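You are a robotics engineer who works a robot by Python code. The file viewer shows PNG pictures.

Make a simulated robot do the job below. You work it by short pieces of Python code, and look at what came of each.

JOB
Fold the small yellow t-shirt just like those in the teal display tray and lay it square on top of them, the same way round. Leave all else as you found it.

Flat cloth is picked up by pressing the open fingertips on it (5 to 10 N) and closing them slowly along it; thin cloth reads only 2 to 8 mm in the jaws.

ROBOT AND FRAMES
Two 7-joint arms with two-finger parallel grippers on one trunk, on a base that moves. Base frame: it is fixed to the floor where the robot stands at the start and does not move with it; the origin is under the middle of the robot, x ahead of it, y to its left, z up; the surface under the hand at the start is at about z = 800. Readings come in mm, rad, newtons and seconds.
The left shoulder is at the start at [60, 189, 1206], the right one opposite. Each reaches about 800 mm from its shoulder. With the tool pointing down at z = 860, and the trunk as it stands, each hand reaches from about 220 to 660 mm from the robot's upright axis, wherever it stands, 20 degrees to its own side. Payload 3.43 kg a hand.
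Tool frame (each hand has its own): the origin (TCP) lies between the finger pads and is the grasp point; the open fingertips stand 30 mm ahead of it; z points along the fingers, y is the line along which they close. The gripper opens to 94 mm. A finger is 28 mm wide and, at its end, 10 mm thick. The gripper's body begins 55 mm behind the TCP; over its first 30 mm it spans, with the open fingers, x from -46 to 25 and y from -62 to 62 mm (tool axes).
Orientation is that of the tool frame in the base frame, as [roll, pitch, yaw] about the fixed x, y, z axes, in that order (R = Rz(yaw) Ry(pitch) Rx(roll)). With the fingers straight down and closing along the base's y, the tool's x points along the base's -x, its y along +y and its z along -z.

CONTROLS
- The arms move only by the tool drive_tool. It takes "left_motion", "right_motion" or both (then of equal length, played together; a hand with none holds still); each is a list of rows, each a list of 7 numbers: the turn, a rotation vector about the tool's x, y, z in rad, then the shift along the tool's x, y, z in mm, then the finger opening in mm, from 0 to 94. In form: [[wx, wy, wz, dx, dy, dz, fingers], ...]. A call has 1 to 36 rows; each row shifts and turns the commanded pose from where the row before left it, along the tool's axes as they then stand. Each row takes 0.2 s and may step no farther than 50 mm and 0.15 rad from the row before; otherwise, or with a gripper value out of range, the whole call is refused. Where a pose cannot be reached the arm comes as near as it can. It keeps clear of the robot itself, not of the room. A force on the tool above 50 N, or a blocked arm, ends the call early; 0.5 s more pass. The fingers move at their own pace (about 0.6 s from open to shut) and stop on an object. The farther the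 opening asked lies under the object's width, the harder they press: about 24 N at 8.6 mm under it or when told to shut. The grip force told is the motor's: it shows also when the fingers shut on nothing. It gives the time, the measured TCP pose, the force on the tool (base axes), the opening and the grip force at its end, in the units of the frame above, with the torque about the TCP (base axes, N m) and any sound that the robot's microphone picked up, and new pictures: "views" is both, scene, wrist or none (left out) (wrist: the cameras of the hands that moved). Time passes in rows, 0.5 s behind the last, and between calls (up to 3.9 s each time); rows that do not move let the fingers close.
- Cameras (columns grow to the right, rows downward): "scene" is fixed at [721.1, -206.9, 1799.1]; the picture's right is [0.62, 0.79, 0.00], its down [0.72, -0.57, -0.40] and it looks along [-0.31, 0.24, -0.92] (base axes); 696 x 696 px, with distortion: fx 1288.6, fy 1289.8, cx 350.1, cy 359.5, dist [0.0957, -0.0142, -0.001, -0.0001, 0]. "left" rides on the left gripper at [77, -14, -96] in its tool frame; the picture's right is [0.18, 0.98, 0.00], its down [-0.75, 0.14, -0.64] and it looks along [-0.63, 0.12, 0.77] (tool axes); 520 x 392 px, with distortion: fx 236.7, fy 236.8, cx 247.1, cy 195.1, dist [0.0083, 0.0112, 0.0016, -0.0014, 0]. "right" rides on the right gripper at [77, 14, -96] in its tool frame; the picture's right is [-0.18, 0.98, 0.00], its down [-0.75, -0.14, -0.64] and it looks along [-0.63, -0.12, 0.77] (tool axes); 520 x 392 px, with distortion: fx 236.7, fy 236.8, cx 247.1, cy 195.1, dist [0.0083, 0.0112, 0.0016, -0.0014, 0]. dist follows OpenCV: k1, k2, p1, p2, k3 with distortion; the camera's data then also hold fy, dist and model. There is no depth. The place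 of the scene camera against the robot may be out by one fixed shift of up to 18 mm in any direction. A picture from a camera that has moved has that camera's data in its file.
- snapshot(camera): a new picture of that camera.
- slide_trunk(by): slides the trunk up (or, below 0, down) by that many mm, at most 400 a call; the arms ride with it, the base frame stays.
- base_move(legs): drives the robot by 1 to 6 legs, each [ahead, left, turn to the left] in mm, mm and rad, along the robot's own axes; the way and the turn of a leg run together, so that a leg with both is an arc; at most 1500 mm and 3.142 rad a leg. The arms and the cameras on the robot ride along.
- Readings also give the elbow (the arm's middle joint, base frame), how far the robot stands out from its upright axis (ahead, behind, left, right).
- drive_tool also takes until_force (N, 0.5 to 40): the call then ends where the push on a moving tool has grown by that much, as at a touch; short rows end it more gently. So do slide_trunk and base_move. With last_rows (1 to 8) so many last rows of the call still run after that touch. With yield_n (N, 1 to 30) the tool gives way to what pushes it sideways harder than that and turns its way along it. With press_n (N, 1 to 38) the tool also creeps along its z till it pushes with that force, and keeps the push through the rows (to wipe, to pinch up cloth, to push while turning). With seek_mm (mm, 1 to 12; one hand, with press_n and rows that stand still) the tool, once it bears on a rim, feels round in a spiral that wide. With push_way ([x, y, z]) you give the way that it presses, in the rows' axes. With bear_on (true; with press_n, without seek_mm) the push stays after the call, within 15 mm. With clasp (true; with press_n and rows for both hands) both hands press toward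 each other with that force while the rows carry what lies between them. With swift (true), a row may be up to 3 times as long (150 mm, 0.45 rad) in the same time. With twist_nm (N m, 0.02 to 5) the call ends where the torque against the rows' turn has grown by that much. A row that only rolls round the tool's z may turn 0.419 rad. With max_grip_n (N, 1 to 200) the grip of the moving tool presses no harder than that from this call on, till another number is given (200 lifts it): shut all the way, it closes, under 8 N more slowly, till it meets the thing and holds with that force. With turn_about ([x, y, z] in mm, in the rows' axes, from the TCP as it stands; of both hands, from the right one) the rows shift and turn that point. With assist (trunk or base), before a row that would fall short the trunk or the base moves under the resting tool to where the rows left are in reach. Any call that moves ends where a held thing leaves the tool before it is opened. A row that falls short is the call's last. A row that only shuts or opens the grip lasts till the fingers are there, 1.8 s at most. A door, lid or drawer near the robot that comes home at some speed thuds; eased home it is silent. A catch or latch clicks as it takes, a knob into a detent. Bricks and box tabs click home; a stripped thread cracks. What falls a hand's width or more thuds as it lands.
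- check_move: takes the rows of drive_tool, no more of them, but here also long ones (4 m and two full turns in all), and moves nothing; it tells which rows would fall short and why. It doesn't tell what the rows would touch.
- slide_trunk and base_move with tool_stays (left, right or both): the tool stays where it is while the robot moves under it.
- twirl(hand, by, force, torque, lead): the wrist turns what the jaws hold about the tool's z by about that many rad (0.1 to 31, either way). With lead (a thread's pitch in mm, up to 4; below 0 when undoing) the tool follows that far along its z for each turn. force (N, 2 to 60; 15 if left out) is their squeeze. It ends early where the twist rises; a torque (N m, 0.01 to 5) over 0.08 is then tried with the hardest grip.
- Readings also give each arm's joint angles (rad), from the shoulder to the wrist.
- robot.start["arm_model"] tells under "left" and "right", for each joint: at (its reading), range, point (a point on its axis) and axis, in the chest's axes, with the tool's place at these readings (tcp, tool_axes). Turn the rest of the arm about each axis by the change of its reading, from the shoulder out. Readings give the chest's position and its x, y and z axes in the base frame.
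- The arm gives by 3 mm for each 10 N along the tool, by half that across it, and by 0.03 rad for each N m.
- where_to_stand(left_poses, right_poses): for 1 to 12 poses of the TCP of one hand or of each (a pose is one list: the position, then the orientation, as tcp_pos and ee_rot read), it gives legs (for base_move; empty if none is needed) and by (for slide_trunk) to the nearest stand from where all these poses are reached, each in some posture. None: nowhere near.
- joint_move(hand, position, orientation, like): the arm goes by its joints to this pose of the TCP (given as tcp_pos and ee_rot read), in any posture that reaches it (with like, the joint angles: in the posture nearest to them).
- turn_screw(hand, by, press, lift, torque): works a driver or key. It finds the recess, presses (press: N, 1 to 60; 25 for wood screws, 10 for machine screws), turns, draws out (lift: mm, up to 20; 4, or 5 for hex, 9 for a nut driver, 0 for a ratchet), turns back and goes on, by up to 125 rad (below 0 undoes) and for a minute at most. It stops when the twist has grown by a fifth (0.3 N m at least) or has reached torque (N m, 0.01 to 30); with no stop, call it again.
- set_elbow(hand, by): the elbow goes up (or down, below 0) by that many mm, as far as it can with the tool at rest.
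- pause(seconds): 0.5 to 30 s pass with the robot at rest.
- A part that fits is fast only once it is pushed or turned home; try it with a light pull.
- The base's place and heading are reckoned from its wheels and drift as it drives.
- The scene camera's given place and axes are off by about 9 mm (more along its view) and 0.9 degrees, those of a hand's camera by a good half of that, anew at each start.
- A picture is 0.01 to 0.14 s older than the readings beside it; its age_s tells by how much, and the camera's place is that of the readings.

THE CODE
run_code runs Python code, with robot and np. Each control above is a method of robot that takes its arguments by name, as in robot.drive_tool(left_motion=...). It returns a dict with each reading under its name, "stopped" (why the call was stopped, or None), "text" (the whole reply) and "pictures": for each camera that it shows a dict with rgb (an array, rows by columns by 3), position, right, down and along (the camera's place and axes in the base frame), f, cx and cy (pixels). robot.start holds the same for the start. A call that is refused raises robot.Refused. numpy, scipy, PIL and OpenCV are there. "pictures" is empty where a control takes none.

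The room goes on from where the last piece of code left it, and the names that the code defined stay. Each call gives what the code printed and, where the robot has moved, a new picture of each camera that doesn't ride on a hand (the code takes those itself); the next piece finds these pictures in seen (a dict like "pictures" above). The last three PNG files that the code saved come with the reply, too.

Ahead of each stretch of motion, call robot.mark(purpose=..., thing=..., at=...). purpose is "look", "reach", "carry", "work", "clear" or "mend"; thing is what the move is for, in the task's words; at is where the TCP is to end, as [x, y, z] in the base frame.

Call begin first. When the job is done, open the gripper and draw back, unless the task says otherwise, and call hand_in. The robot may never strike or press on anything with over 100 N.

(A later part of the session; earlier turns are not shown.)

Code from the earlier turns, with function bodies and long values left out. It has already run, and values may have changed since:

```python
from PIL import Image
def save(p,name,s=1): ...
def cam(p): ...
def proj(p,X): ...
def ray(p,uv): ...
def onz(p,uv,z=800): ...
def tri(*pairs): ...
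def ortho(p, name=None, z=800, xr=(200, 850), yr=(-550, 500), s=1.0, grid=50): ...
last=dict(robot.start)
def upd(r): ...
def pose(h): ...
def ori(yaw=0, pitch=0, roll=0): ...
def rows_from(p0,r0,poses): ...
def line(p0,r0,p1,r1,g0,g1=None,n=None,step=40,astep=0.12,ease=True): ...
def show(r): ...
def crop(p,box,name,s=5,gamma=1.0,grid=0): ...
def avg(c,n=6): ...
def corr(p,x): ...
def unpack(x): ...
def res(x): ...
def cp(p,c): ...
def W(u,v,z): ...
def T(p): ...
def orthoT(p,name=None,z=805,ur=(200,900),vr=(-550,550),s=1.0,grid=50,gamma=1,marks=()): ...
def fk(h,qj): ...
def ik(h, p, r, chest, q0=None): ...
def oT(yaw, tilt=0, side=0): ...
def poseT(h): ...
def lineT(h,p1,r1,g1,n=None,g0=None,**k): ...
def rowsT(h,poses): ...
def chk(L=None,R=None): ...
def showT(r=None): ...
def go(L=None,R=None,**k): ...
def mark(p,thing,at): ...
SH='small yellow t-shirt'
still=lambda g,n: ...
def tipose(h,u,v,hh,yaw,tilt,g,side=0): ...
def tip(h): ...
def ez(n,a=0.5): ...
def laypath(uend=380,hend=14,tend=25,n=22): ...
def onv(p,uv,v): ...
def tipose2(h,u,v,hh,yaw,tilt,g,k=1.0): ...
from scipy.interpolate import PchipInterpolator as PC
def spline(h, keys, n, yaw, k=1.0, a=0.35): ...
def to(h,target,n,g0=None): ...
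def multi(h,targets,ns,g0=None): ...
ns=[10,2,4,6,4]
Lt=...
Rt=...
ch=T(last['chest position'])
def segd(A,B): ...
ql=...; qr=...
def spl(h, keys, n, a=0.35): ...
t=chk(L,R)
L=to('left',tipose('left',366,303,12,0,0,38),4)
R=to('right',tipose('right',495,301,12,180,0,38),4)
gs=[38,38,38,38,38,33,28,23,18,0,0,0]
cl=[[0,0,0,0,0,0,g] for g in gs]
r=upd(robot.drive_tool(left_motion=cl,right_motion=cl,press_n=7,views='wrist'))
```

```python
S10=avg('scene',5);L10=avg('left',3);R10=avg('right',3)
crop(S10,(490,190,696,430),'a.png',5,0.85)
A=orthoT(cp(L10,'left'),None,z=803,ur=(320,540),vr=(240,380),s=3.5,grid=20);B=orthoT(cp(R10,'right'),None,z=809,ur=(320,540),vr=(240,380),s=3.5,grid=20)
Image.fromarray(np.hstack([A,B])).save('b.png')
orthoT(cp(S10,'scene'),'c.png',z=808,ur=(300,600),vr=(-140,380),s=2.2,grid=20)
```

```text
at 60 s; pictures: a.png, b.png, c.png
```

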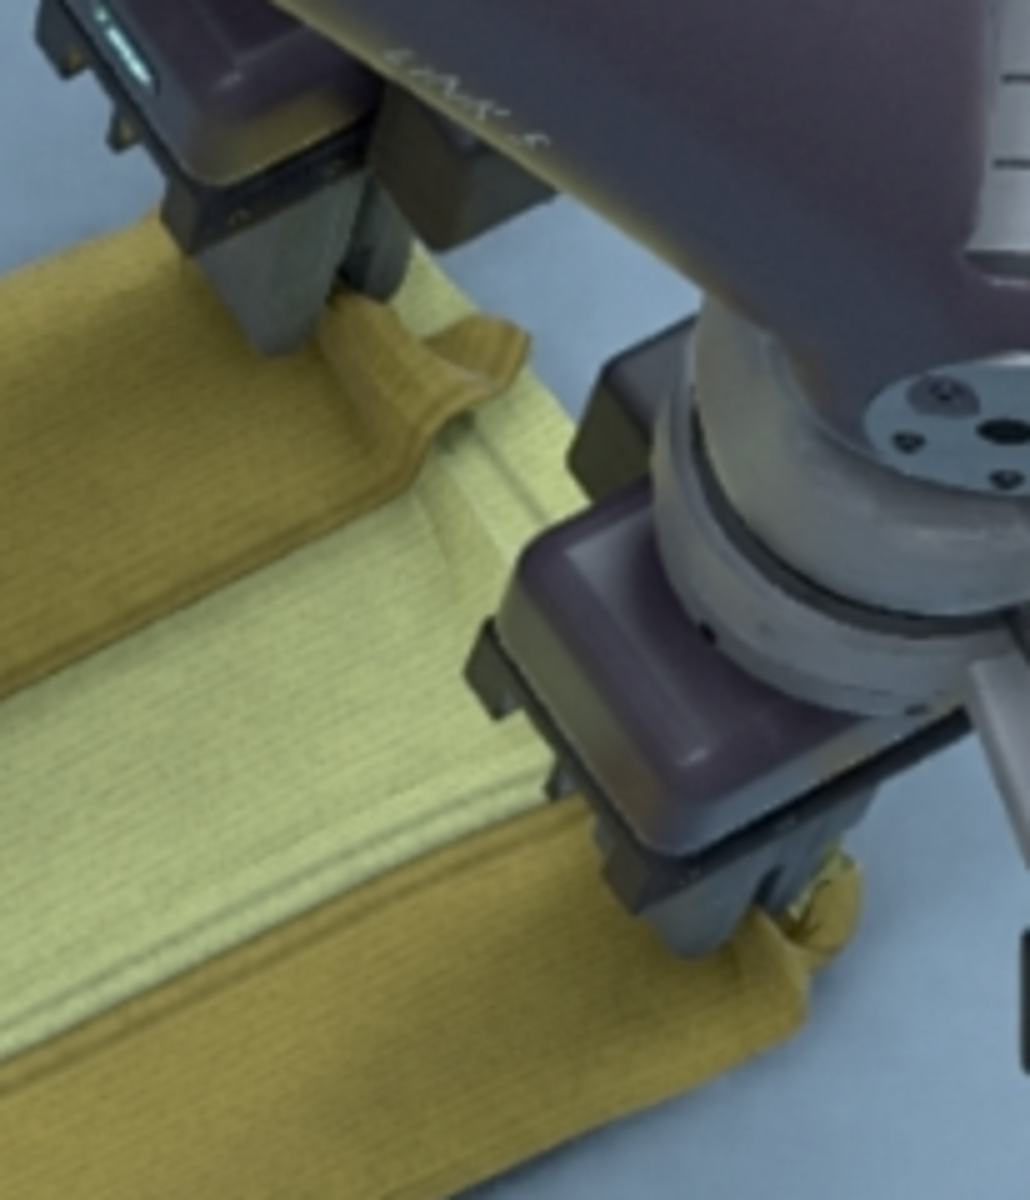

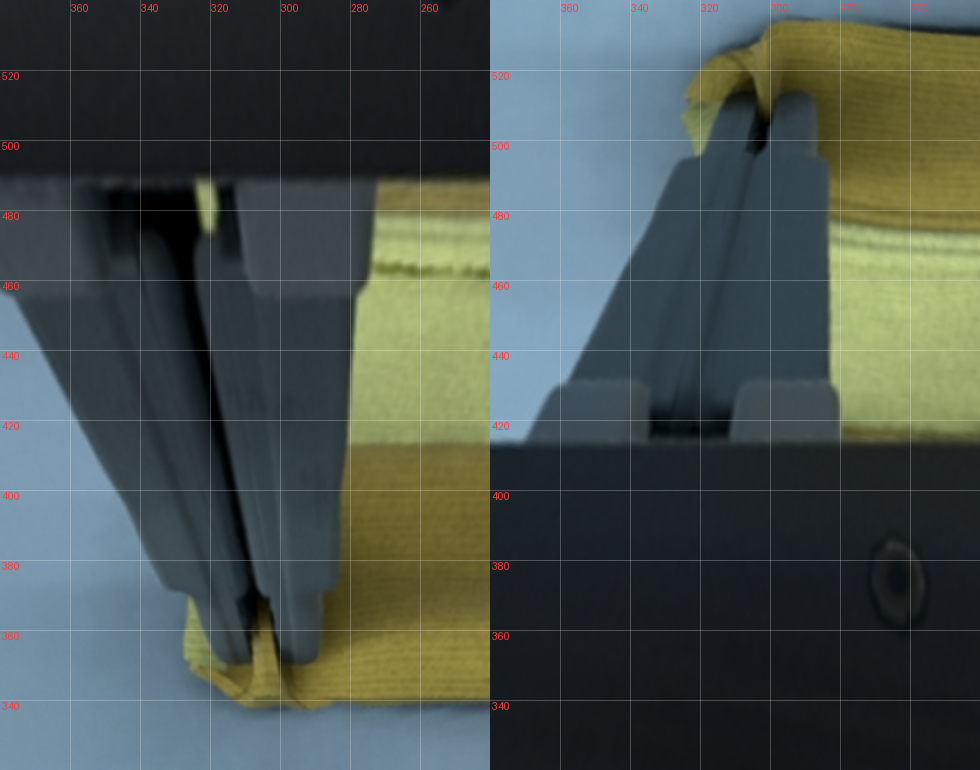

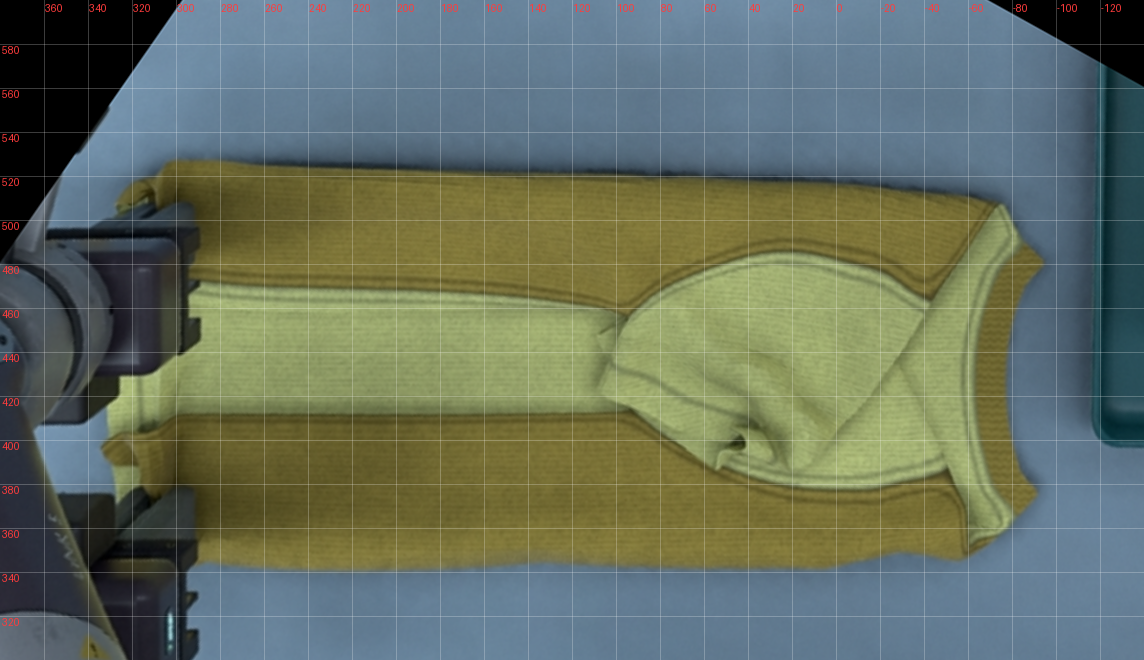

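```python
L=spl('left',[(0,366,303.5,5,0,0,0,0),(1,366,290,60,0,0,2,0)],5)
R=spl('right',[(0,495.8,301.8,3,180,0,0,0),(1,495.8,288,60,180,0,2,0)],5)
mark('work',SH,R[-1][0]);r=go(L,R)
S10=avg('scene',5);L10=avg('left',3);R10=avg('right',3)
crop(S10,(470,160,696,430),'a.png',4,0.85)
crop(L10,(130,40,380,260),'b.png',4,0.8);crop(R10,(130,40,380,260),'c.png',4,0.7)
```

```text
left [361.9 288.9 886.8] z [ 0.    0.03 -1.  ] y [-0.    1.    0.03] F [0.1 0.1 0. ] w 6.4 17.0 q [ 0.12 -0.07  1.49  1.61 -0.27  0.11  0.16]
right [497.9 286.6 892.2] z [ 0.    0.03 -1.  ] y [-0.   -1.   -0.03] F [-0.2  0.5 -0.1] w 3.5 24.3 q [-0.85  1.2   0.24  0.87  0.02  0.81 -2.31]
t 61.9 stopped None chest [96.6, 54.9, 1208.6]
at 62 s; pictures: scene, a.png, b.png, c.png
```

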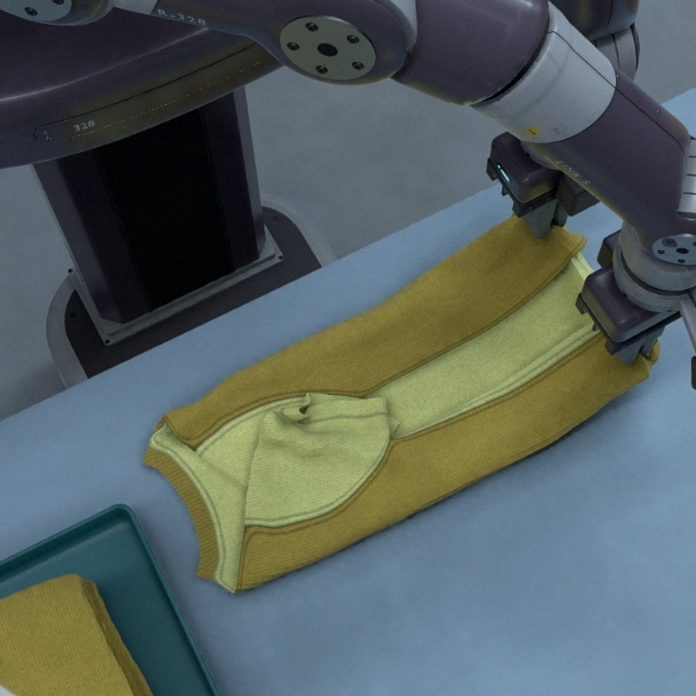

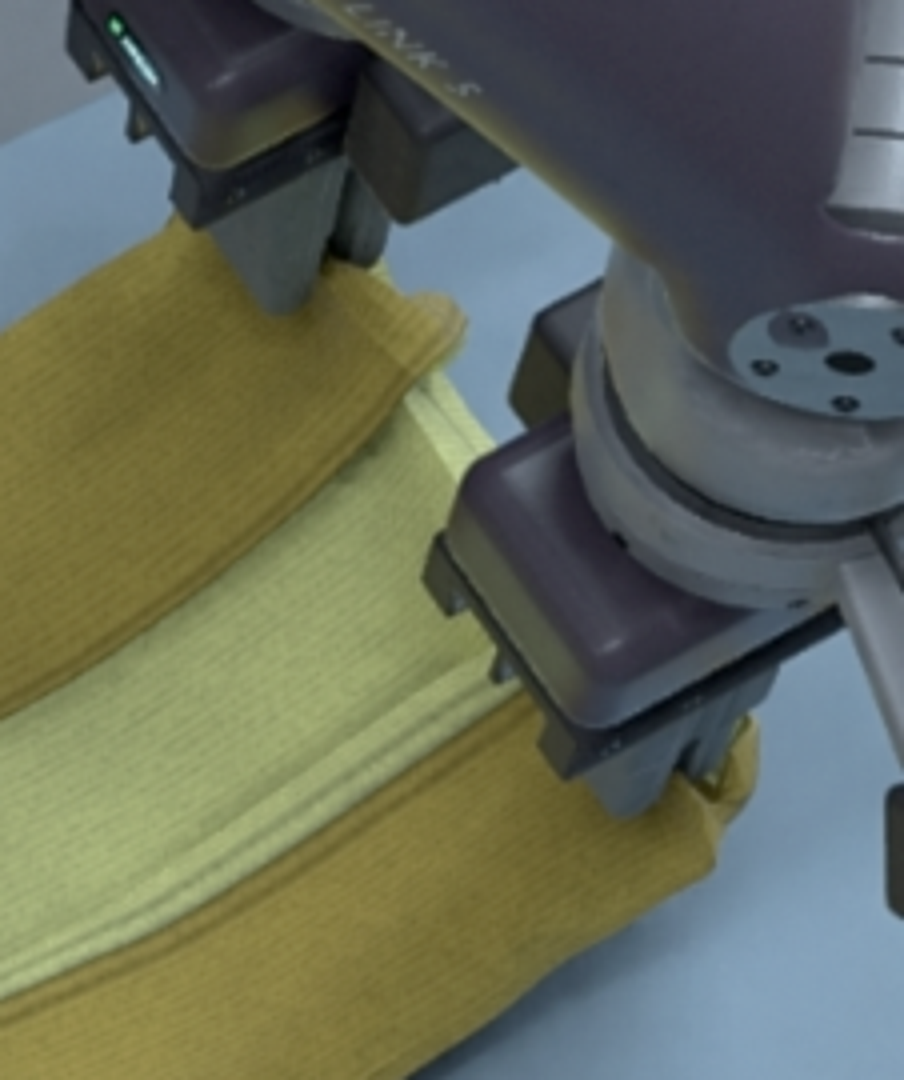

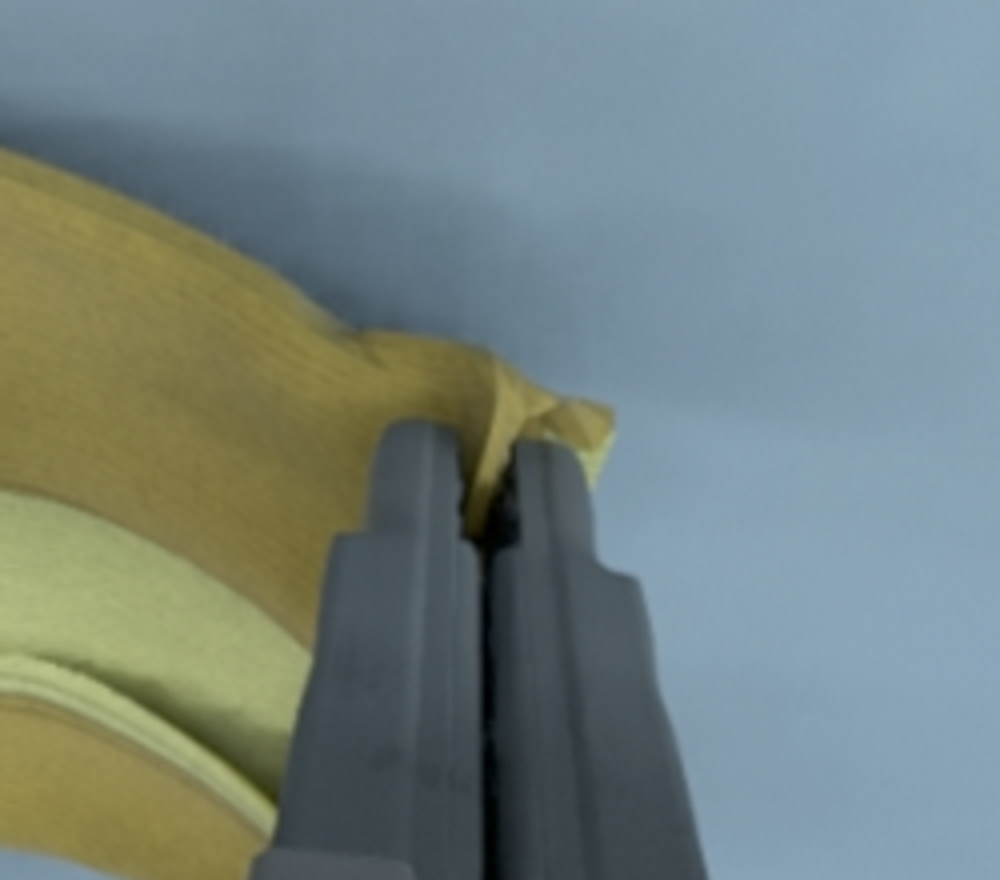

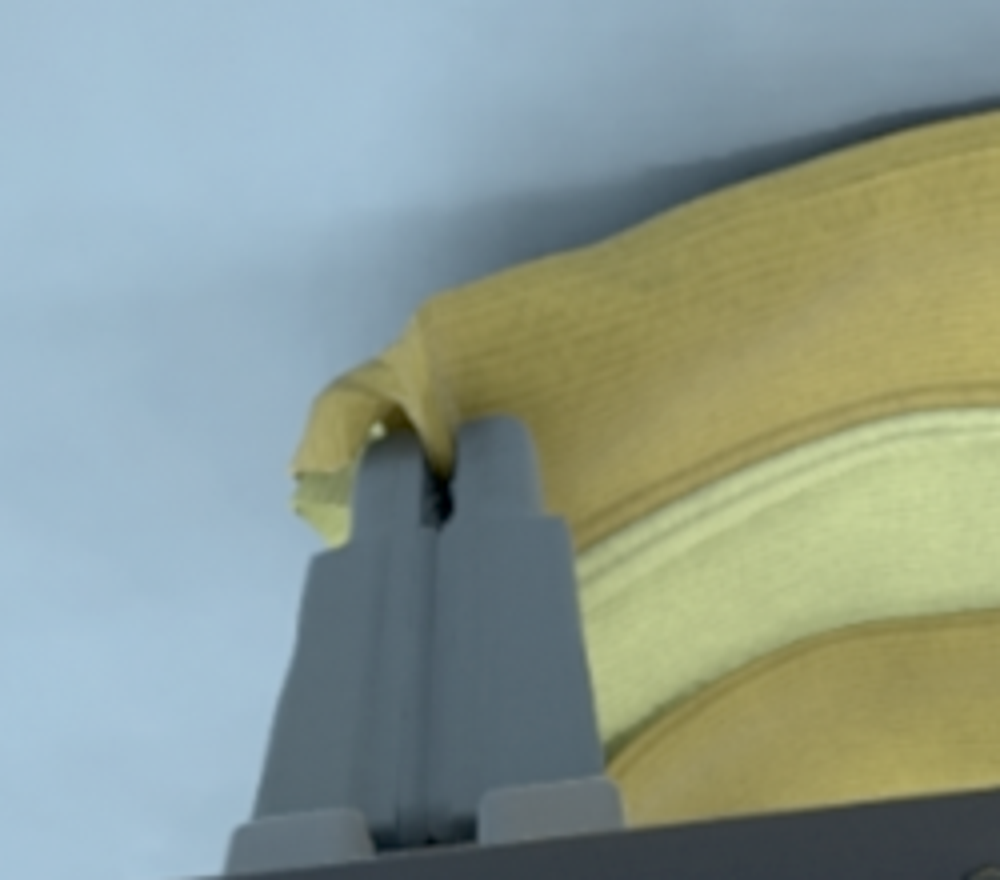

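```python
L=[];R=[]
for t in ez(18,0.4):
    th=np.radians(22+(180-22)*t)
    v=136+164*np.cos(th);hh=146*np.sin(th)+5+23*t**2;sd=2+20*t
    L.append(tipose('left',366,v+1,hh,0,0,0,sd));R.append(tipose('right',495.8,v-1,hh,180,0,0,sd))
t=chk(L,R)
ch=T(last['chest position'])
def clearance(L,R,every=2):
    ql=last['left_joint angles'];qr=last['right_joint angles'];ch=T(last['chest position'])
    for (pl,rl,_),(pr,rr,_) in list(zip(L,R))[every-1::every]:
        ql,e1=ik('left',pl,rl,ch,ql);qr,e2=ik('right',pr,rr,ch,qr)
        A=np.vstack([fk('left',ql)[2][1:],fk('left',ql)[0]])+ch;B=np.vstack([fk('right',qr)[2][1:],fk('right',qr)[0]])+ch
        print(pl.round(),round(e1),round(e2),ql.round(2),qr.round(2),segd(A,B)[0])
clearance(L,R)
```

```text
left_motion 18 max step 30.6 0.023
right_motion 18 max step 30.6 0.023
left hand would fall short: row 14 (row 14: the arm would meet the other arm; short by 23.0 mm and 0.017 rad; the last pose is in reach with the trunk moved by 150.0 mm; with assist the robot looks for a place from which the rows are in reach)
right hand would fall short: row 11, 12, 13, 14, 15, 16, 17, 18 (row 11: joint 3, 7 at its end (1 is at the shoulder); short by 16.0 mm and 0.017 rad; another posture of the arm reaches the last pose; with assist the robot looks for a place from which the rows are in reach)
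[362. 270. 917.] 0 0 [-0.01 -0.21  1.47  1.67 -0.3   0.22  0.3 ] [-0.81  1.04  0.3   1.02  0.07  0.74 -2.38] 114.0
[362. 237. 948.] 0 0 [-0.19 -0.29  1.4   1.74 -0.31  0.32  0.48] [-0.76  0.85  0.37  1.19  0.12  0.67 -2.48] 118.0
[362. 189. 973.] 0 0 [-0.42 -0.29  1.32  1.74 -0.29  0.45  0.69] [-0.66  0.67  0.44  1.37  0.2   0.59 -2.64] 121.0
[362. 130. 983.] 0 0 [-0.65 -0.21  1.27  1.62 -0.26  0.59  0.88] [-0.53  0.52  0.53  1.51  0.33  0.52 -2.89] 122.0
[362.  70. 976.] 0 0 [-0.82 -0.02  1.21  1.43 -0.24  0.7   1.02] [-0.38 -0.02  1.57  0.75  0.31  0.78 -2.98] 97.0
[362.  19. 952.] 0 23 [-0.94  0.22  1.14  1.23 -0.23  0.78  1.12] [-0.29 -0.03  1.64  0.74  0.26  0.75 -2.98] 86.0
[362. -16. 918.] 0 42 [-1.    0.46  1.07  1.06 -0.23  0.84  1.18] [-0.23  0.06  1.64  0.74  0.22  0.68 -2.98] 80.0
[362. -33. 883.] 0 55 [-1.03  0.66  1.    0.93 -0.23  0.88  1.21] [-0.2   0.19  1.64  0.68  0.2   0.62 -2.98] 77.0
[362. -38. 854.] 0 62 [-1.04  0.79  0.96  0.85 -0.24  0.89  1.23] [-0.2   0.31  1.64  0.59  0.2   0.59 -2.98] 76.0
at 62 s; pictures: scene
```

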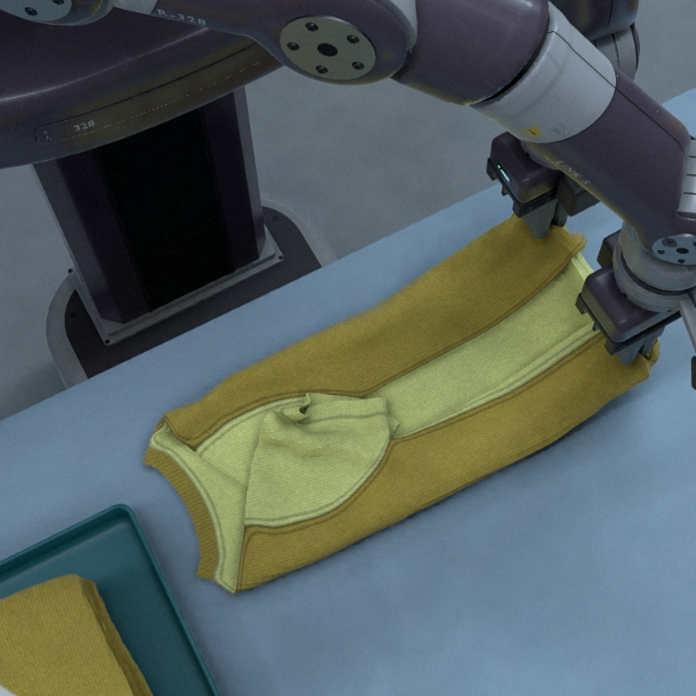

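```python
L=[];R=[]
for t in ez(18,0.4):
    th=np.radians(22+(180-22)*t)
    v=136+164*np.cos(th);hh=142*np.sin(th)+6+24*t**2;sd=2*(1-t)
    L.append(tipose('left',366,v+1,hh,0,0,0,sd));R.append(tipose('right',495.8,v-1,hh,180-2*t,0,0,sd))
t=chk(L,R)
if 'every row' in t:
    mark('work',SH,R[-1][0]);r=go(L,R,views='wrist')
    save(r['pictures']['left'],'a.png',2);save(r['pictures']['right'],'b.png',2)
    orthoT(cp(avg('scene',3),'scene'),'c.png',z=818,ur=(300,600),vr=(-140,250),s=2.6,grid=20)
```

```text
left_motion 18 max step 29.8 0.006
right_motion 18 max step 29.8 0.007
every row is in reach
left [363.1 -26.9 858.1] z [-0.01  0.   -1.  ] y [-0.  1.  0.] F [-0.1 -0.1  0.6] w 6.4 16.1 q [-0.91  0.61  0.92  1.33  0.02  0.29  0.9 ]
right [498.5 -30.6 863.6] z [-0.01  0.01 -1.  ] y [-0.03 -1.   -0.01] F [0.2 0.2 0.3] w 3.5 24.0 q [-0.25  0.4   1.37  0.9   0.01  0.49 -2.87]
t 66.5 stopped None chest [96.7, 52.5, 1211.4]
at 68 s; pictures: scene, a.png, b.png, c.png
```

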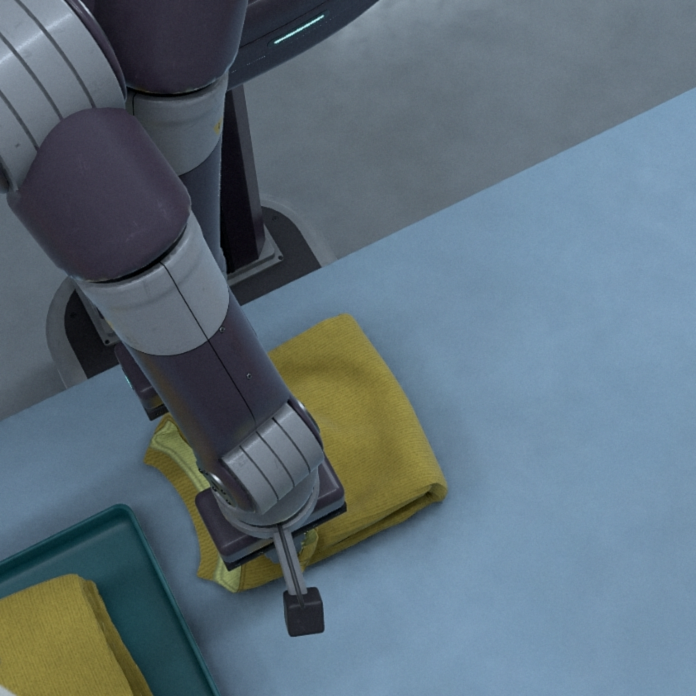

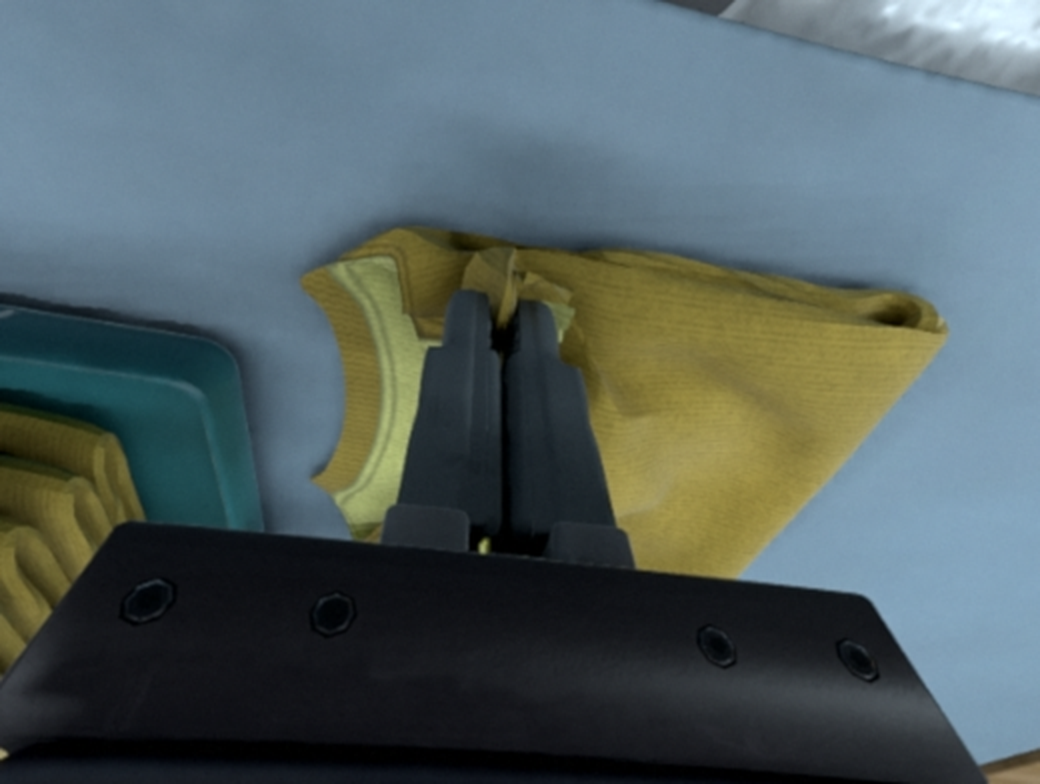

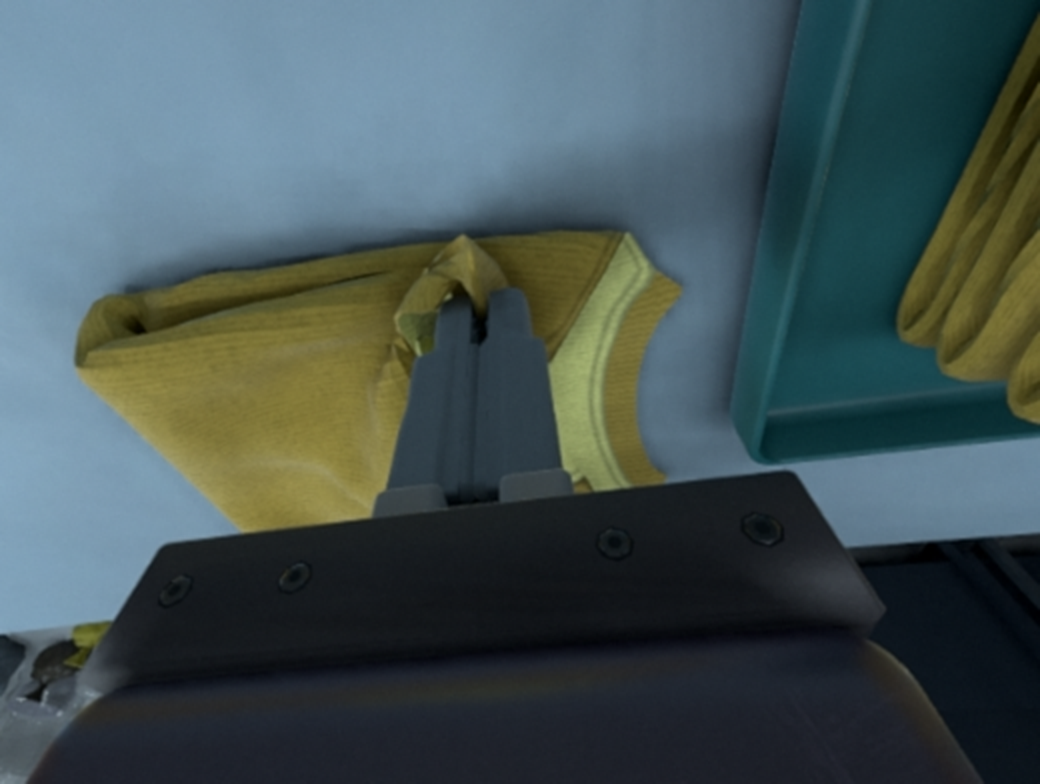

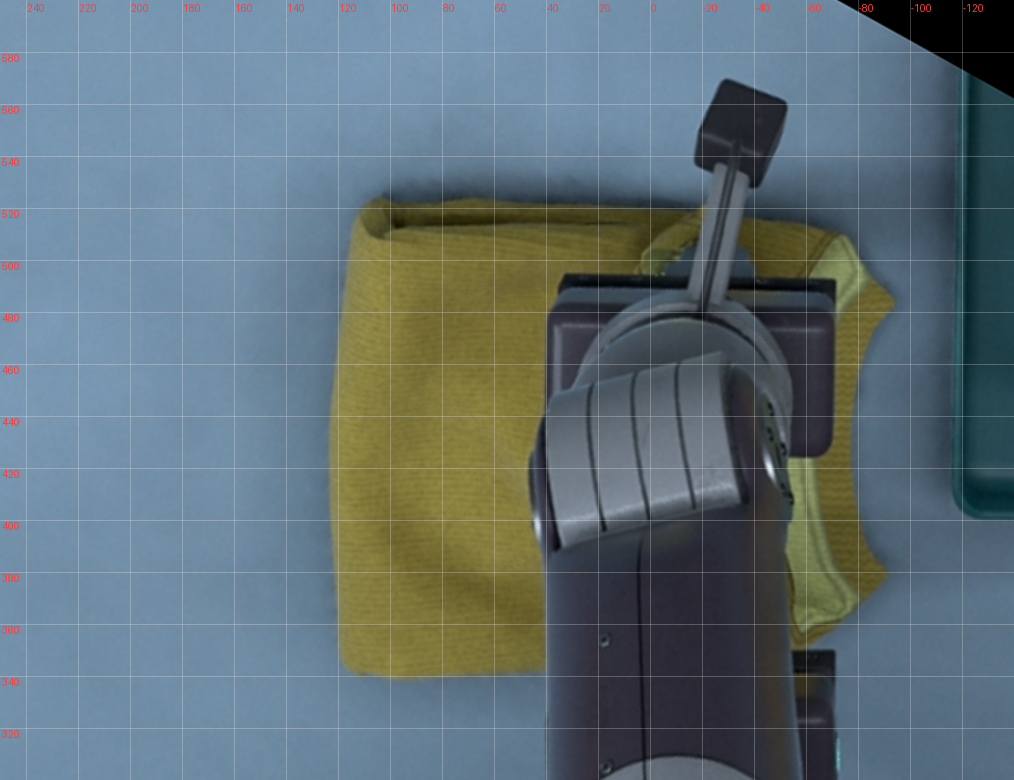

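```python
L=spl('left',[(0,366,-27,30,0,0,0,4),(1,366,-40,30,0,0,0,30),(2,366,-62,31,0,0,0,30),(2.8,366,-72,40,0,0,0,30),(3.8,366,-62,78,0,0,0,36),(5,366,15,92,0,0,0,48),(6.2,366,104,80,0,0,0,56)],20)
R=spl('right',[(0,495.8,-29,30,178,0,0,4),(1,496,-42,30,176,0,0,30),(2,496,-64,31,173,0,0,30),(2.8,496,-74,40,172,0,0,30),(3.8,496,-64,78,173,0,0,36),(5,497,13,92,177,0,0,48),(6.2,498,100,80,180,0,0,56)],20)
t=chk(L,R)
if 'every row' in t:
    mark('clear',SH,R[-1][0]);r=go(L,R)
    S11=avg('scene',3);L11=avg('left',3);R11=avg('right',3)
    save(L11,'a.png',2);save(R11,'b.png',2)
    orthoT(cp(S11,'scene'),'c.png',z=818,ur=(300,600),vr=(-140,250),s=2.6,grid=20)
```

```text
left_motion 20 max step 26.3 0.012
right_motion 20 max step 26.3 0.023
every row is in reach
left [363.  -27.  858.3] z [-0.01  0.   -1.  ] y [-0.  1.  0.] F [-0.2 -0.1  0.2] w 20.2 0.0 q [-0.91  0.61  0.92  1.34  0.02  0.29  0.9 ]
right [498.5 -30.7 863.7] z [-0.01  0.01 -1.  ] y [-0.03 -1.   -0.01] F [-0.2  0.2  0.2] w 20.5 0.1 q [-0.25  0.4   1.37  0.9   0.02  0.49 -2.88]
t 69.4 stopped stopped in row 2 (left hand): the arm was blocked (forearm on the other arm); the commanded pose is now the measured one chest [96.8, 52.5, 1211.4]
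at 71 s; pictures: scene, a.png, b.png, c.png
```

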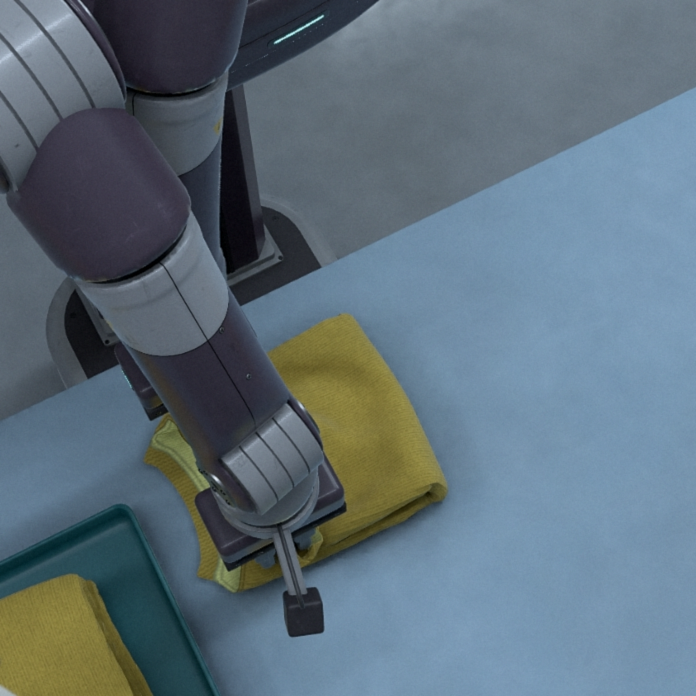

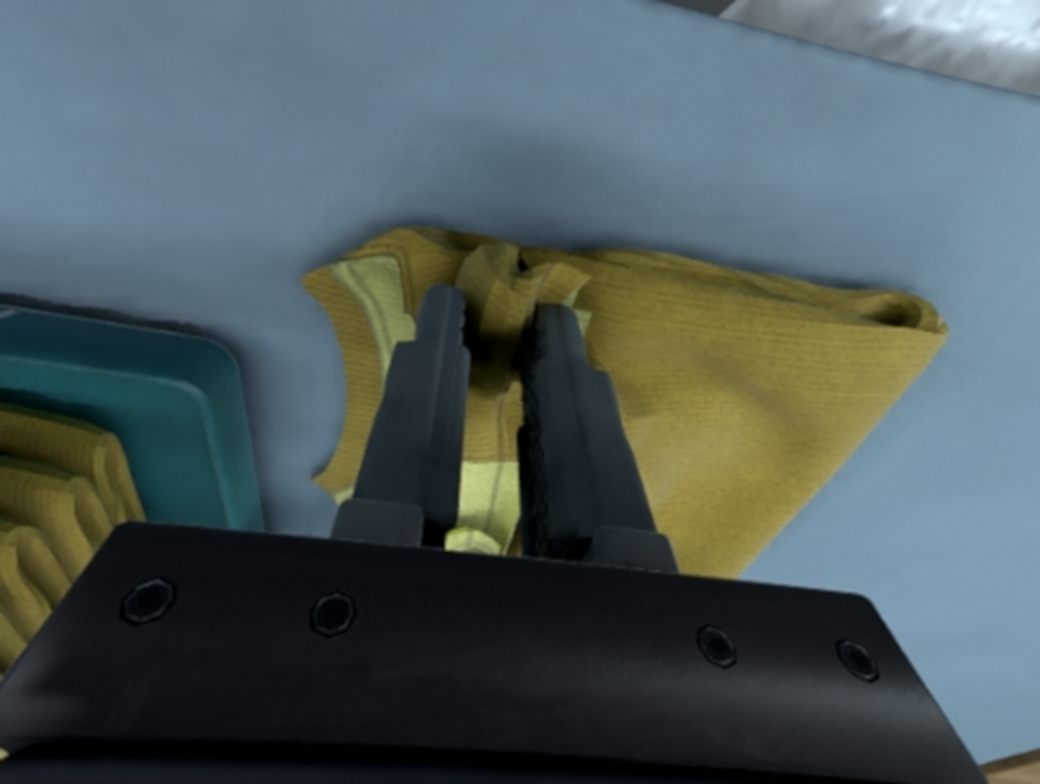

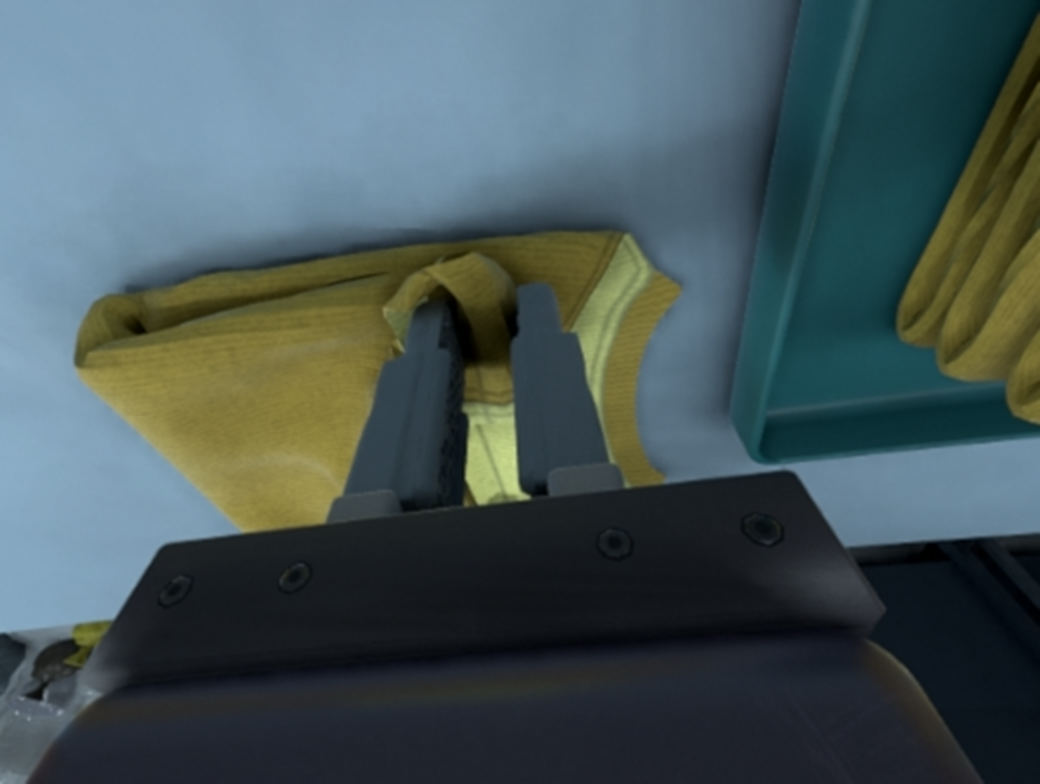

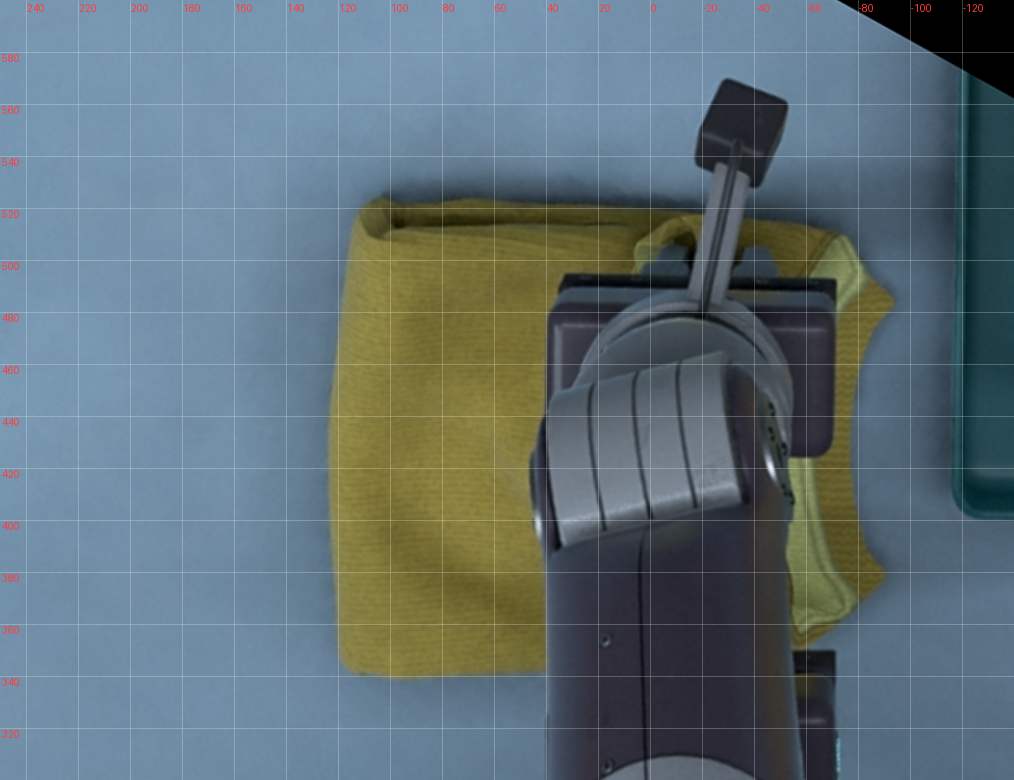

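```python
print(r['text'][:1500])
def chain(h,q):
    ch=T(last['chest position']);a=fk(h,q);return np.vstack([a[2][1:],a[0]])+ch
A=chain('left',last['left_joint angles']);B=chain('right',last['right_joint angles'])
print(A.round());print(B.round());print(segd(A,B))
print(T(last['left_elbow']),T(last['right_elbow']))
crop(S11,(0,0,400,560),'a.png',2,0.6)
```

```text
time_s: 69.4
left_tcp_pos: [353.6, -86.5, 858.3]
left_ee_rot: [3.138, -0.011, 2.977]
left_contact_force: [-0.2, -0.1, 0.2]
left_ft_torque: [0.0, -0.03, 0.0]
left_grip_width: 20.2
left_finger_force: 0.0
left_joint angles: [-0.911, 0.606, 0.923, 1.335, 0.019, 0.288, 0.899]
left_elbow: [304.2, 7.9, 1314.8]
right_tcp_pos: [486.6, -112.6, 863.7]
right_ee_rot: [-3.136, 0.01, -0.199]
right_contact_force: [-0.2, 0.2, 0.2]
right_ft_torque: [-0.04, -0.02, 0.0]
right_grip_width: 20.5
right_finger_force: 0.1
right_joint angles: [-0.251, 0.396, 1.37, 0.895, 0.016, 0.487, -2.876]
right_elbow: [332.0, -126.0, 1294.1]
left joints allow a turn about the tool's z of: [3.84, -0.349]
right joints allow a turn about the tool's z of: [5.76, 0.0]
the left forearm leant on something, up to 23 N
trunk travel left (down, up): [-784.0, 206.0]
robot x, y, heading: [95.1, 60.1, -0.167]
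stands out: [520.0, 260.0, 280.0, 270.0]
chest position: [96.8, 52.5, 1211.4]
chest axes: [[0.9855, -0.1698, -0.0014], [0.1698, 0.9855, 0.0007], [0.0013, -0.0009, 1.0]]
stops so far: 1
stopped in row 2 (left hand): the arm was blocked (forearm on the other arm); the commanded pose is now the measured one
[[ 145.  256. 1212.]
 [ 200.  185. 1342.]
 [ 298.   58. 1315.]
 [ 333.   13. 1241.]
 [ 365.  -26. 1064.]
 [ 364.  -26.  994.]
 [ 363.  -25.  859.]]
[[ 145. -121. 1212.]
 [ 204. -106. 1358.]
 [ 349.  -69. 1294.]
 [ 417.  -51. 1233.]
 [ 500.  -30. 1070.]
 [ 499.  -30. 1000.]
 [ 498.  -29.  865.]]
(np.float64(91.0), array([ 333.,   13., 1241.]), array([ 378.,  -61., 1268.]))
[ 298.7242039    57.99913795 1314.8       ] [ 348.24281805  -69.47618065 1294.1       ]
at 71 s; pictures: a.png
```

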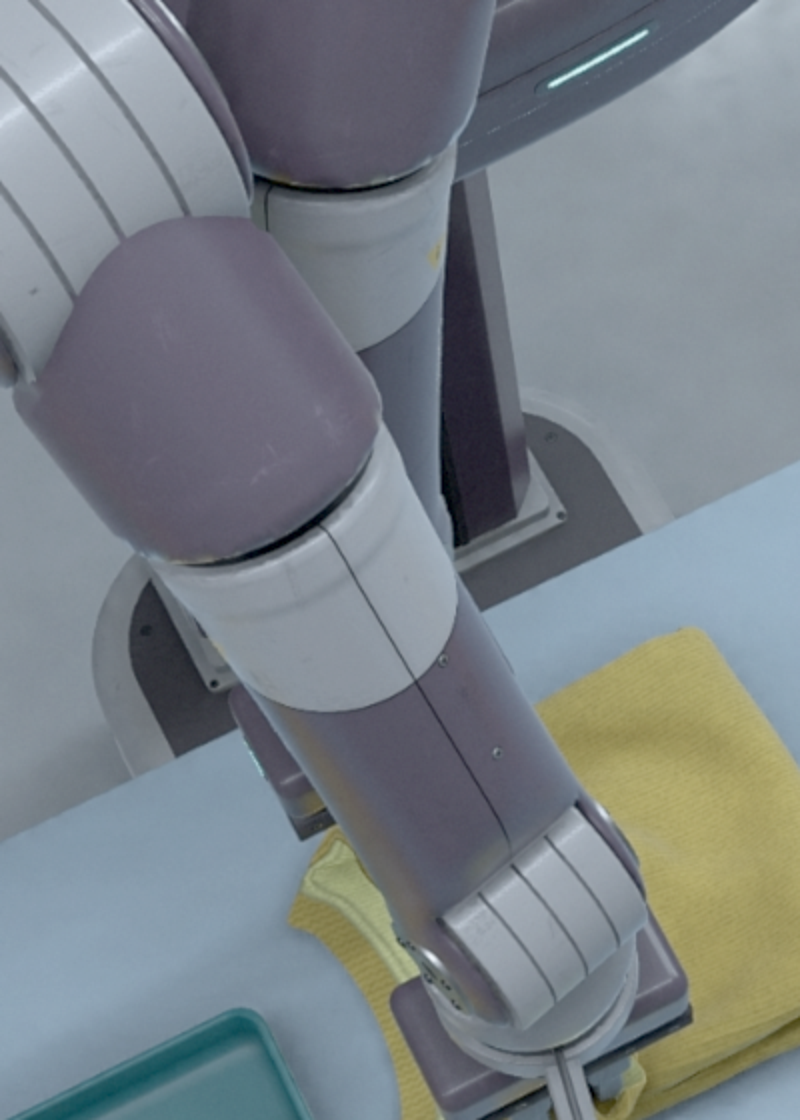

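```python
def now_clear():
    A=chain('left',last['left_joint angles']);B=chain('right',last['right_joint angles']);return segd(A,B)
L=spl('left',[(0,366.3,-27,30,0,0,0,20),(1,366,-31,31,0,0,-10,26),(2,366,-54,33,0,0,-20,28),(2.8,366,-62,43,0,0,-22,28),(3.8,366,-45,80,0,0,-18,34)],11)
R=spl('right',[(0,495.5,-30.5,29,178,0,0,20),(1,496,-44,30,176,0,0,28),(2,497,-65,31,173,0,0,28),(2.8,498,-75,41,172,0,0,28),(3.8,505,-70,80,172,0,0,34)],11)
t=chk(L,R);clearance(L,R,1)
```

```text
left_motion 11 max step 14.1 0.079
right_motion 11 max step 13.7 0.024
every row is in reach
[363. -26. 859.] 0 0 [-0.9   0.57  0.97  1.34  0.13  0.23  0.77] [-0.24  0.39  1.38  0.9   0.    0.48 -2.86] 99.0
[363. -25. 859.] 0 0 [-0.88  0.5   1.09  1.28  0.31  0.21  0.57] [-0.23  0.39  1.38  0.9   0.    0.48 -2.86] 113.0
[363. -26. 859.] 0 0 [-0.85  0.39  1.28  1.16  0.51  0.22  0.36] [-0.22  0.38  1.38  0.9   0.    0.47 -2.86] 133.0
[362. -29. 859.] 0 0 [-0.83  0.28  1.49  1.    0.69  0.25  0.17] [-0.2   0.38  1.38  0.91  0.    0.47 -2.86] 138.0
[362. -38. 859.] 0 0 [-0.82  0.22  1.64  0.87  0.87  0.28 -0.01] [-0.17  0.37  1.39  0.91  0.    0.47 -2.86] 139.0
[362. -45. 860.] 0 0 [-0.81  0.23  1.64  0.87  1.05  0.28 -0.19] [-0.15  0.37  1.39  0.92  0.    0.47 -2.86] 139.0
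[362. -49. 864.] 0 0 [-0.81  0.22  1.64  0.88  1.11  0.29 -0.25] [-0.14  0.35  1.39  0.93  0.    0.47 -2.87] 140.0
[362. -51. 871.] 0 0 [-0.81  0.19  1.63  0.9   1.11  0.29 -0.24] [-0.13  0.32  1.39  0.94 -0.    0.49 -2.87] 141.0
[362. -48. 882.] 0 0 [-0.81  0.16  1.59  0.97  1.07  0.29 -0.2 ] [-0.13  0.29  1.39  0.96 -0.    0.51 -2.87] 143.0
[362. -42. 895.] 0 0 [-0.81  0.14  1.51  1.08  1.01  0.28 -0.14] [-0.13  0.25  1.38  0.98  0.    0.53 -2.87] 146.0
[362. -36. 907.] 0 0 [-0.81  0.13  1.42  1.2   0.93  0.27 -0.07] [-0.14  0.22  1.36  0.99  0.    0.56 -2.86] 150.0
at 73 s; pictures: scene
```

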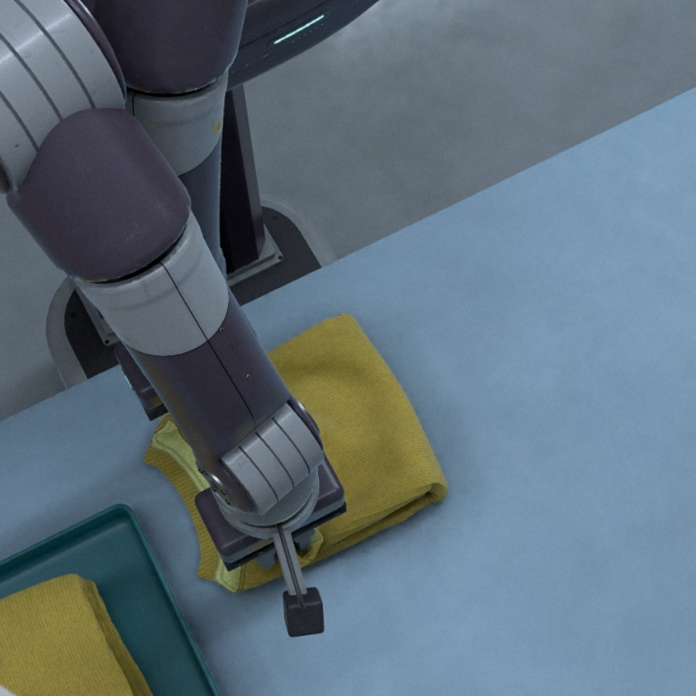

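```python
mark('clear',SH,R[-1][0]);r=go(L,R);print(now_clear());print([l for l in r['text'].split('\n') if 'lean' in l or 'stop' in l])
S11=avg('scene',3);L11=avg('left',3);R11=avg('right',3)
save(L11,'a.png',2);save(R11,'b.png',2)
```

```text
left [362.6 -35.9 906.8] z [ 0.   -0.31 -0.95] y [ 0.    0.95 -0.31] F [-0.3  0.2  0.4] w 34.5 0.1 q [-0.81  0.12  1.44  1.18  0.95  0.26 -0.1 ]
right [507.6 -68.7 914.5] z [-0.  0. -1.] y [-0.14 -0.99 -0.  ] F [-0.   0.3 -0.2] w 34.7 0.1 q [-0.15  0.23  1.37  0.98  0.    0.56 -2.86]
t 77.0 stopped None chest [96.3, 52.7, 1215.3]
(np.float64(149.0), array([362., -35., 908.]), array([507., -67., 916.]))
['the left forearm leant on something, up to 4 N', 'stops so far: 1']
at 77 s; pictures: scene, a.png, b.png
```

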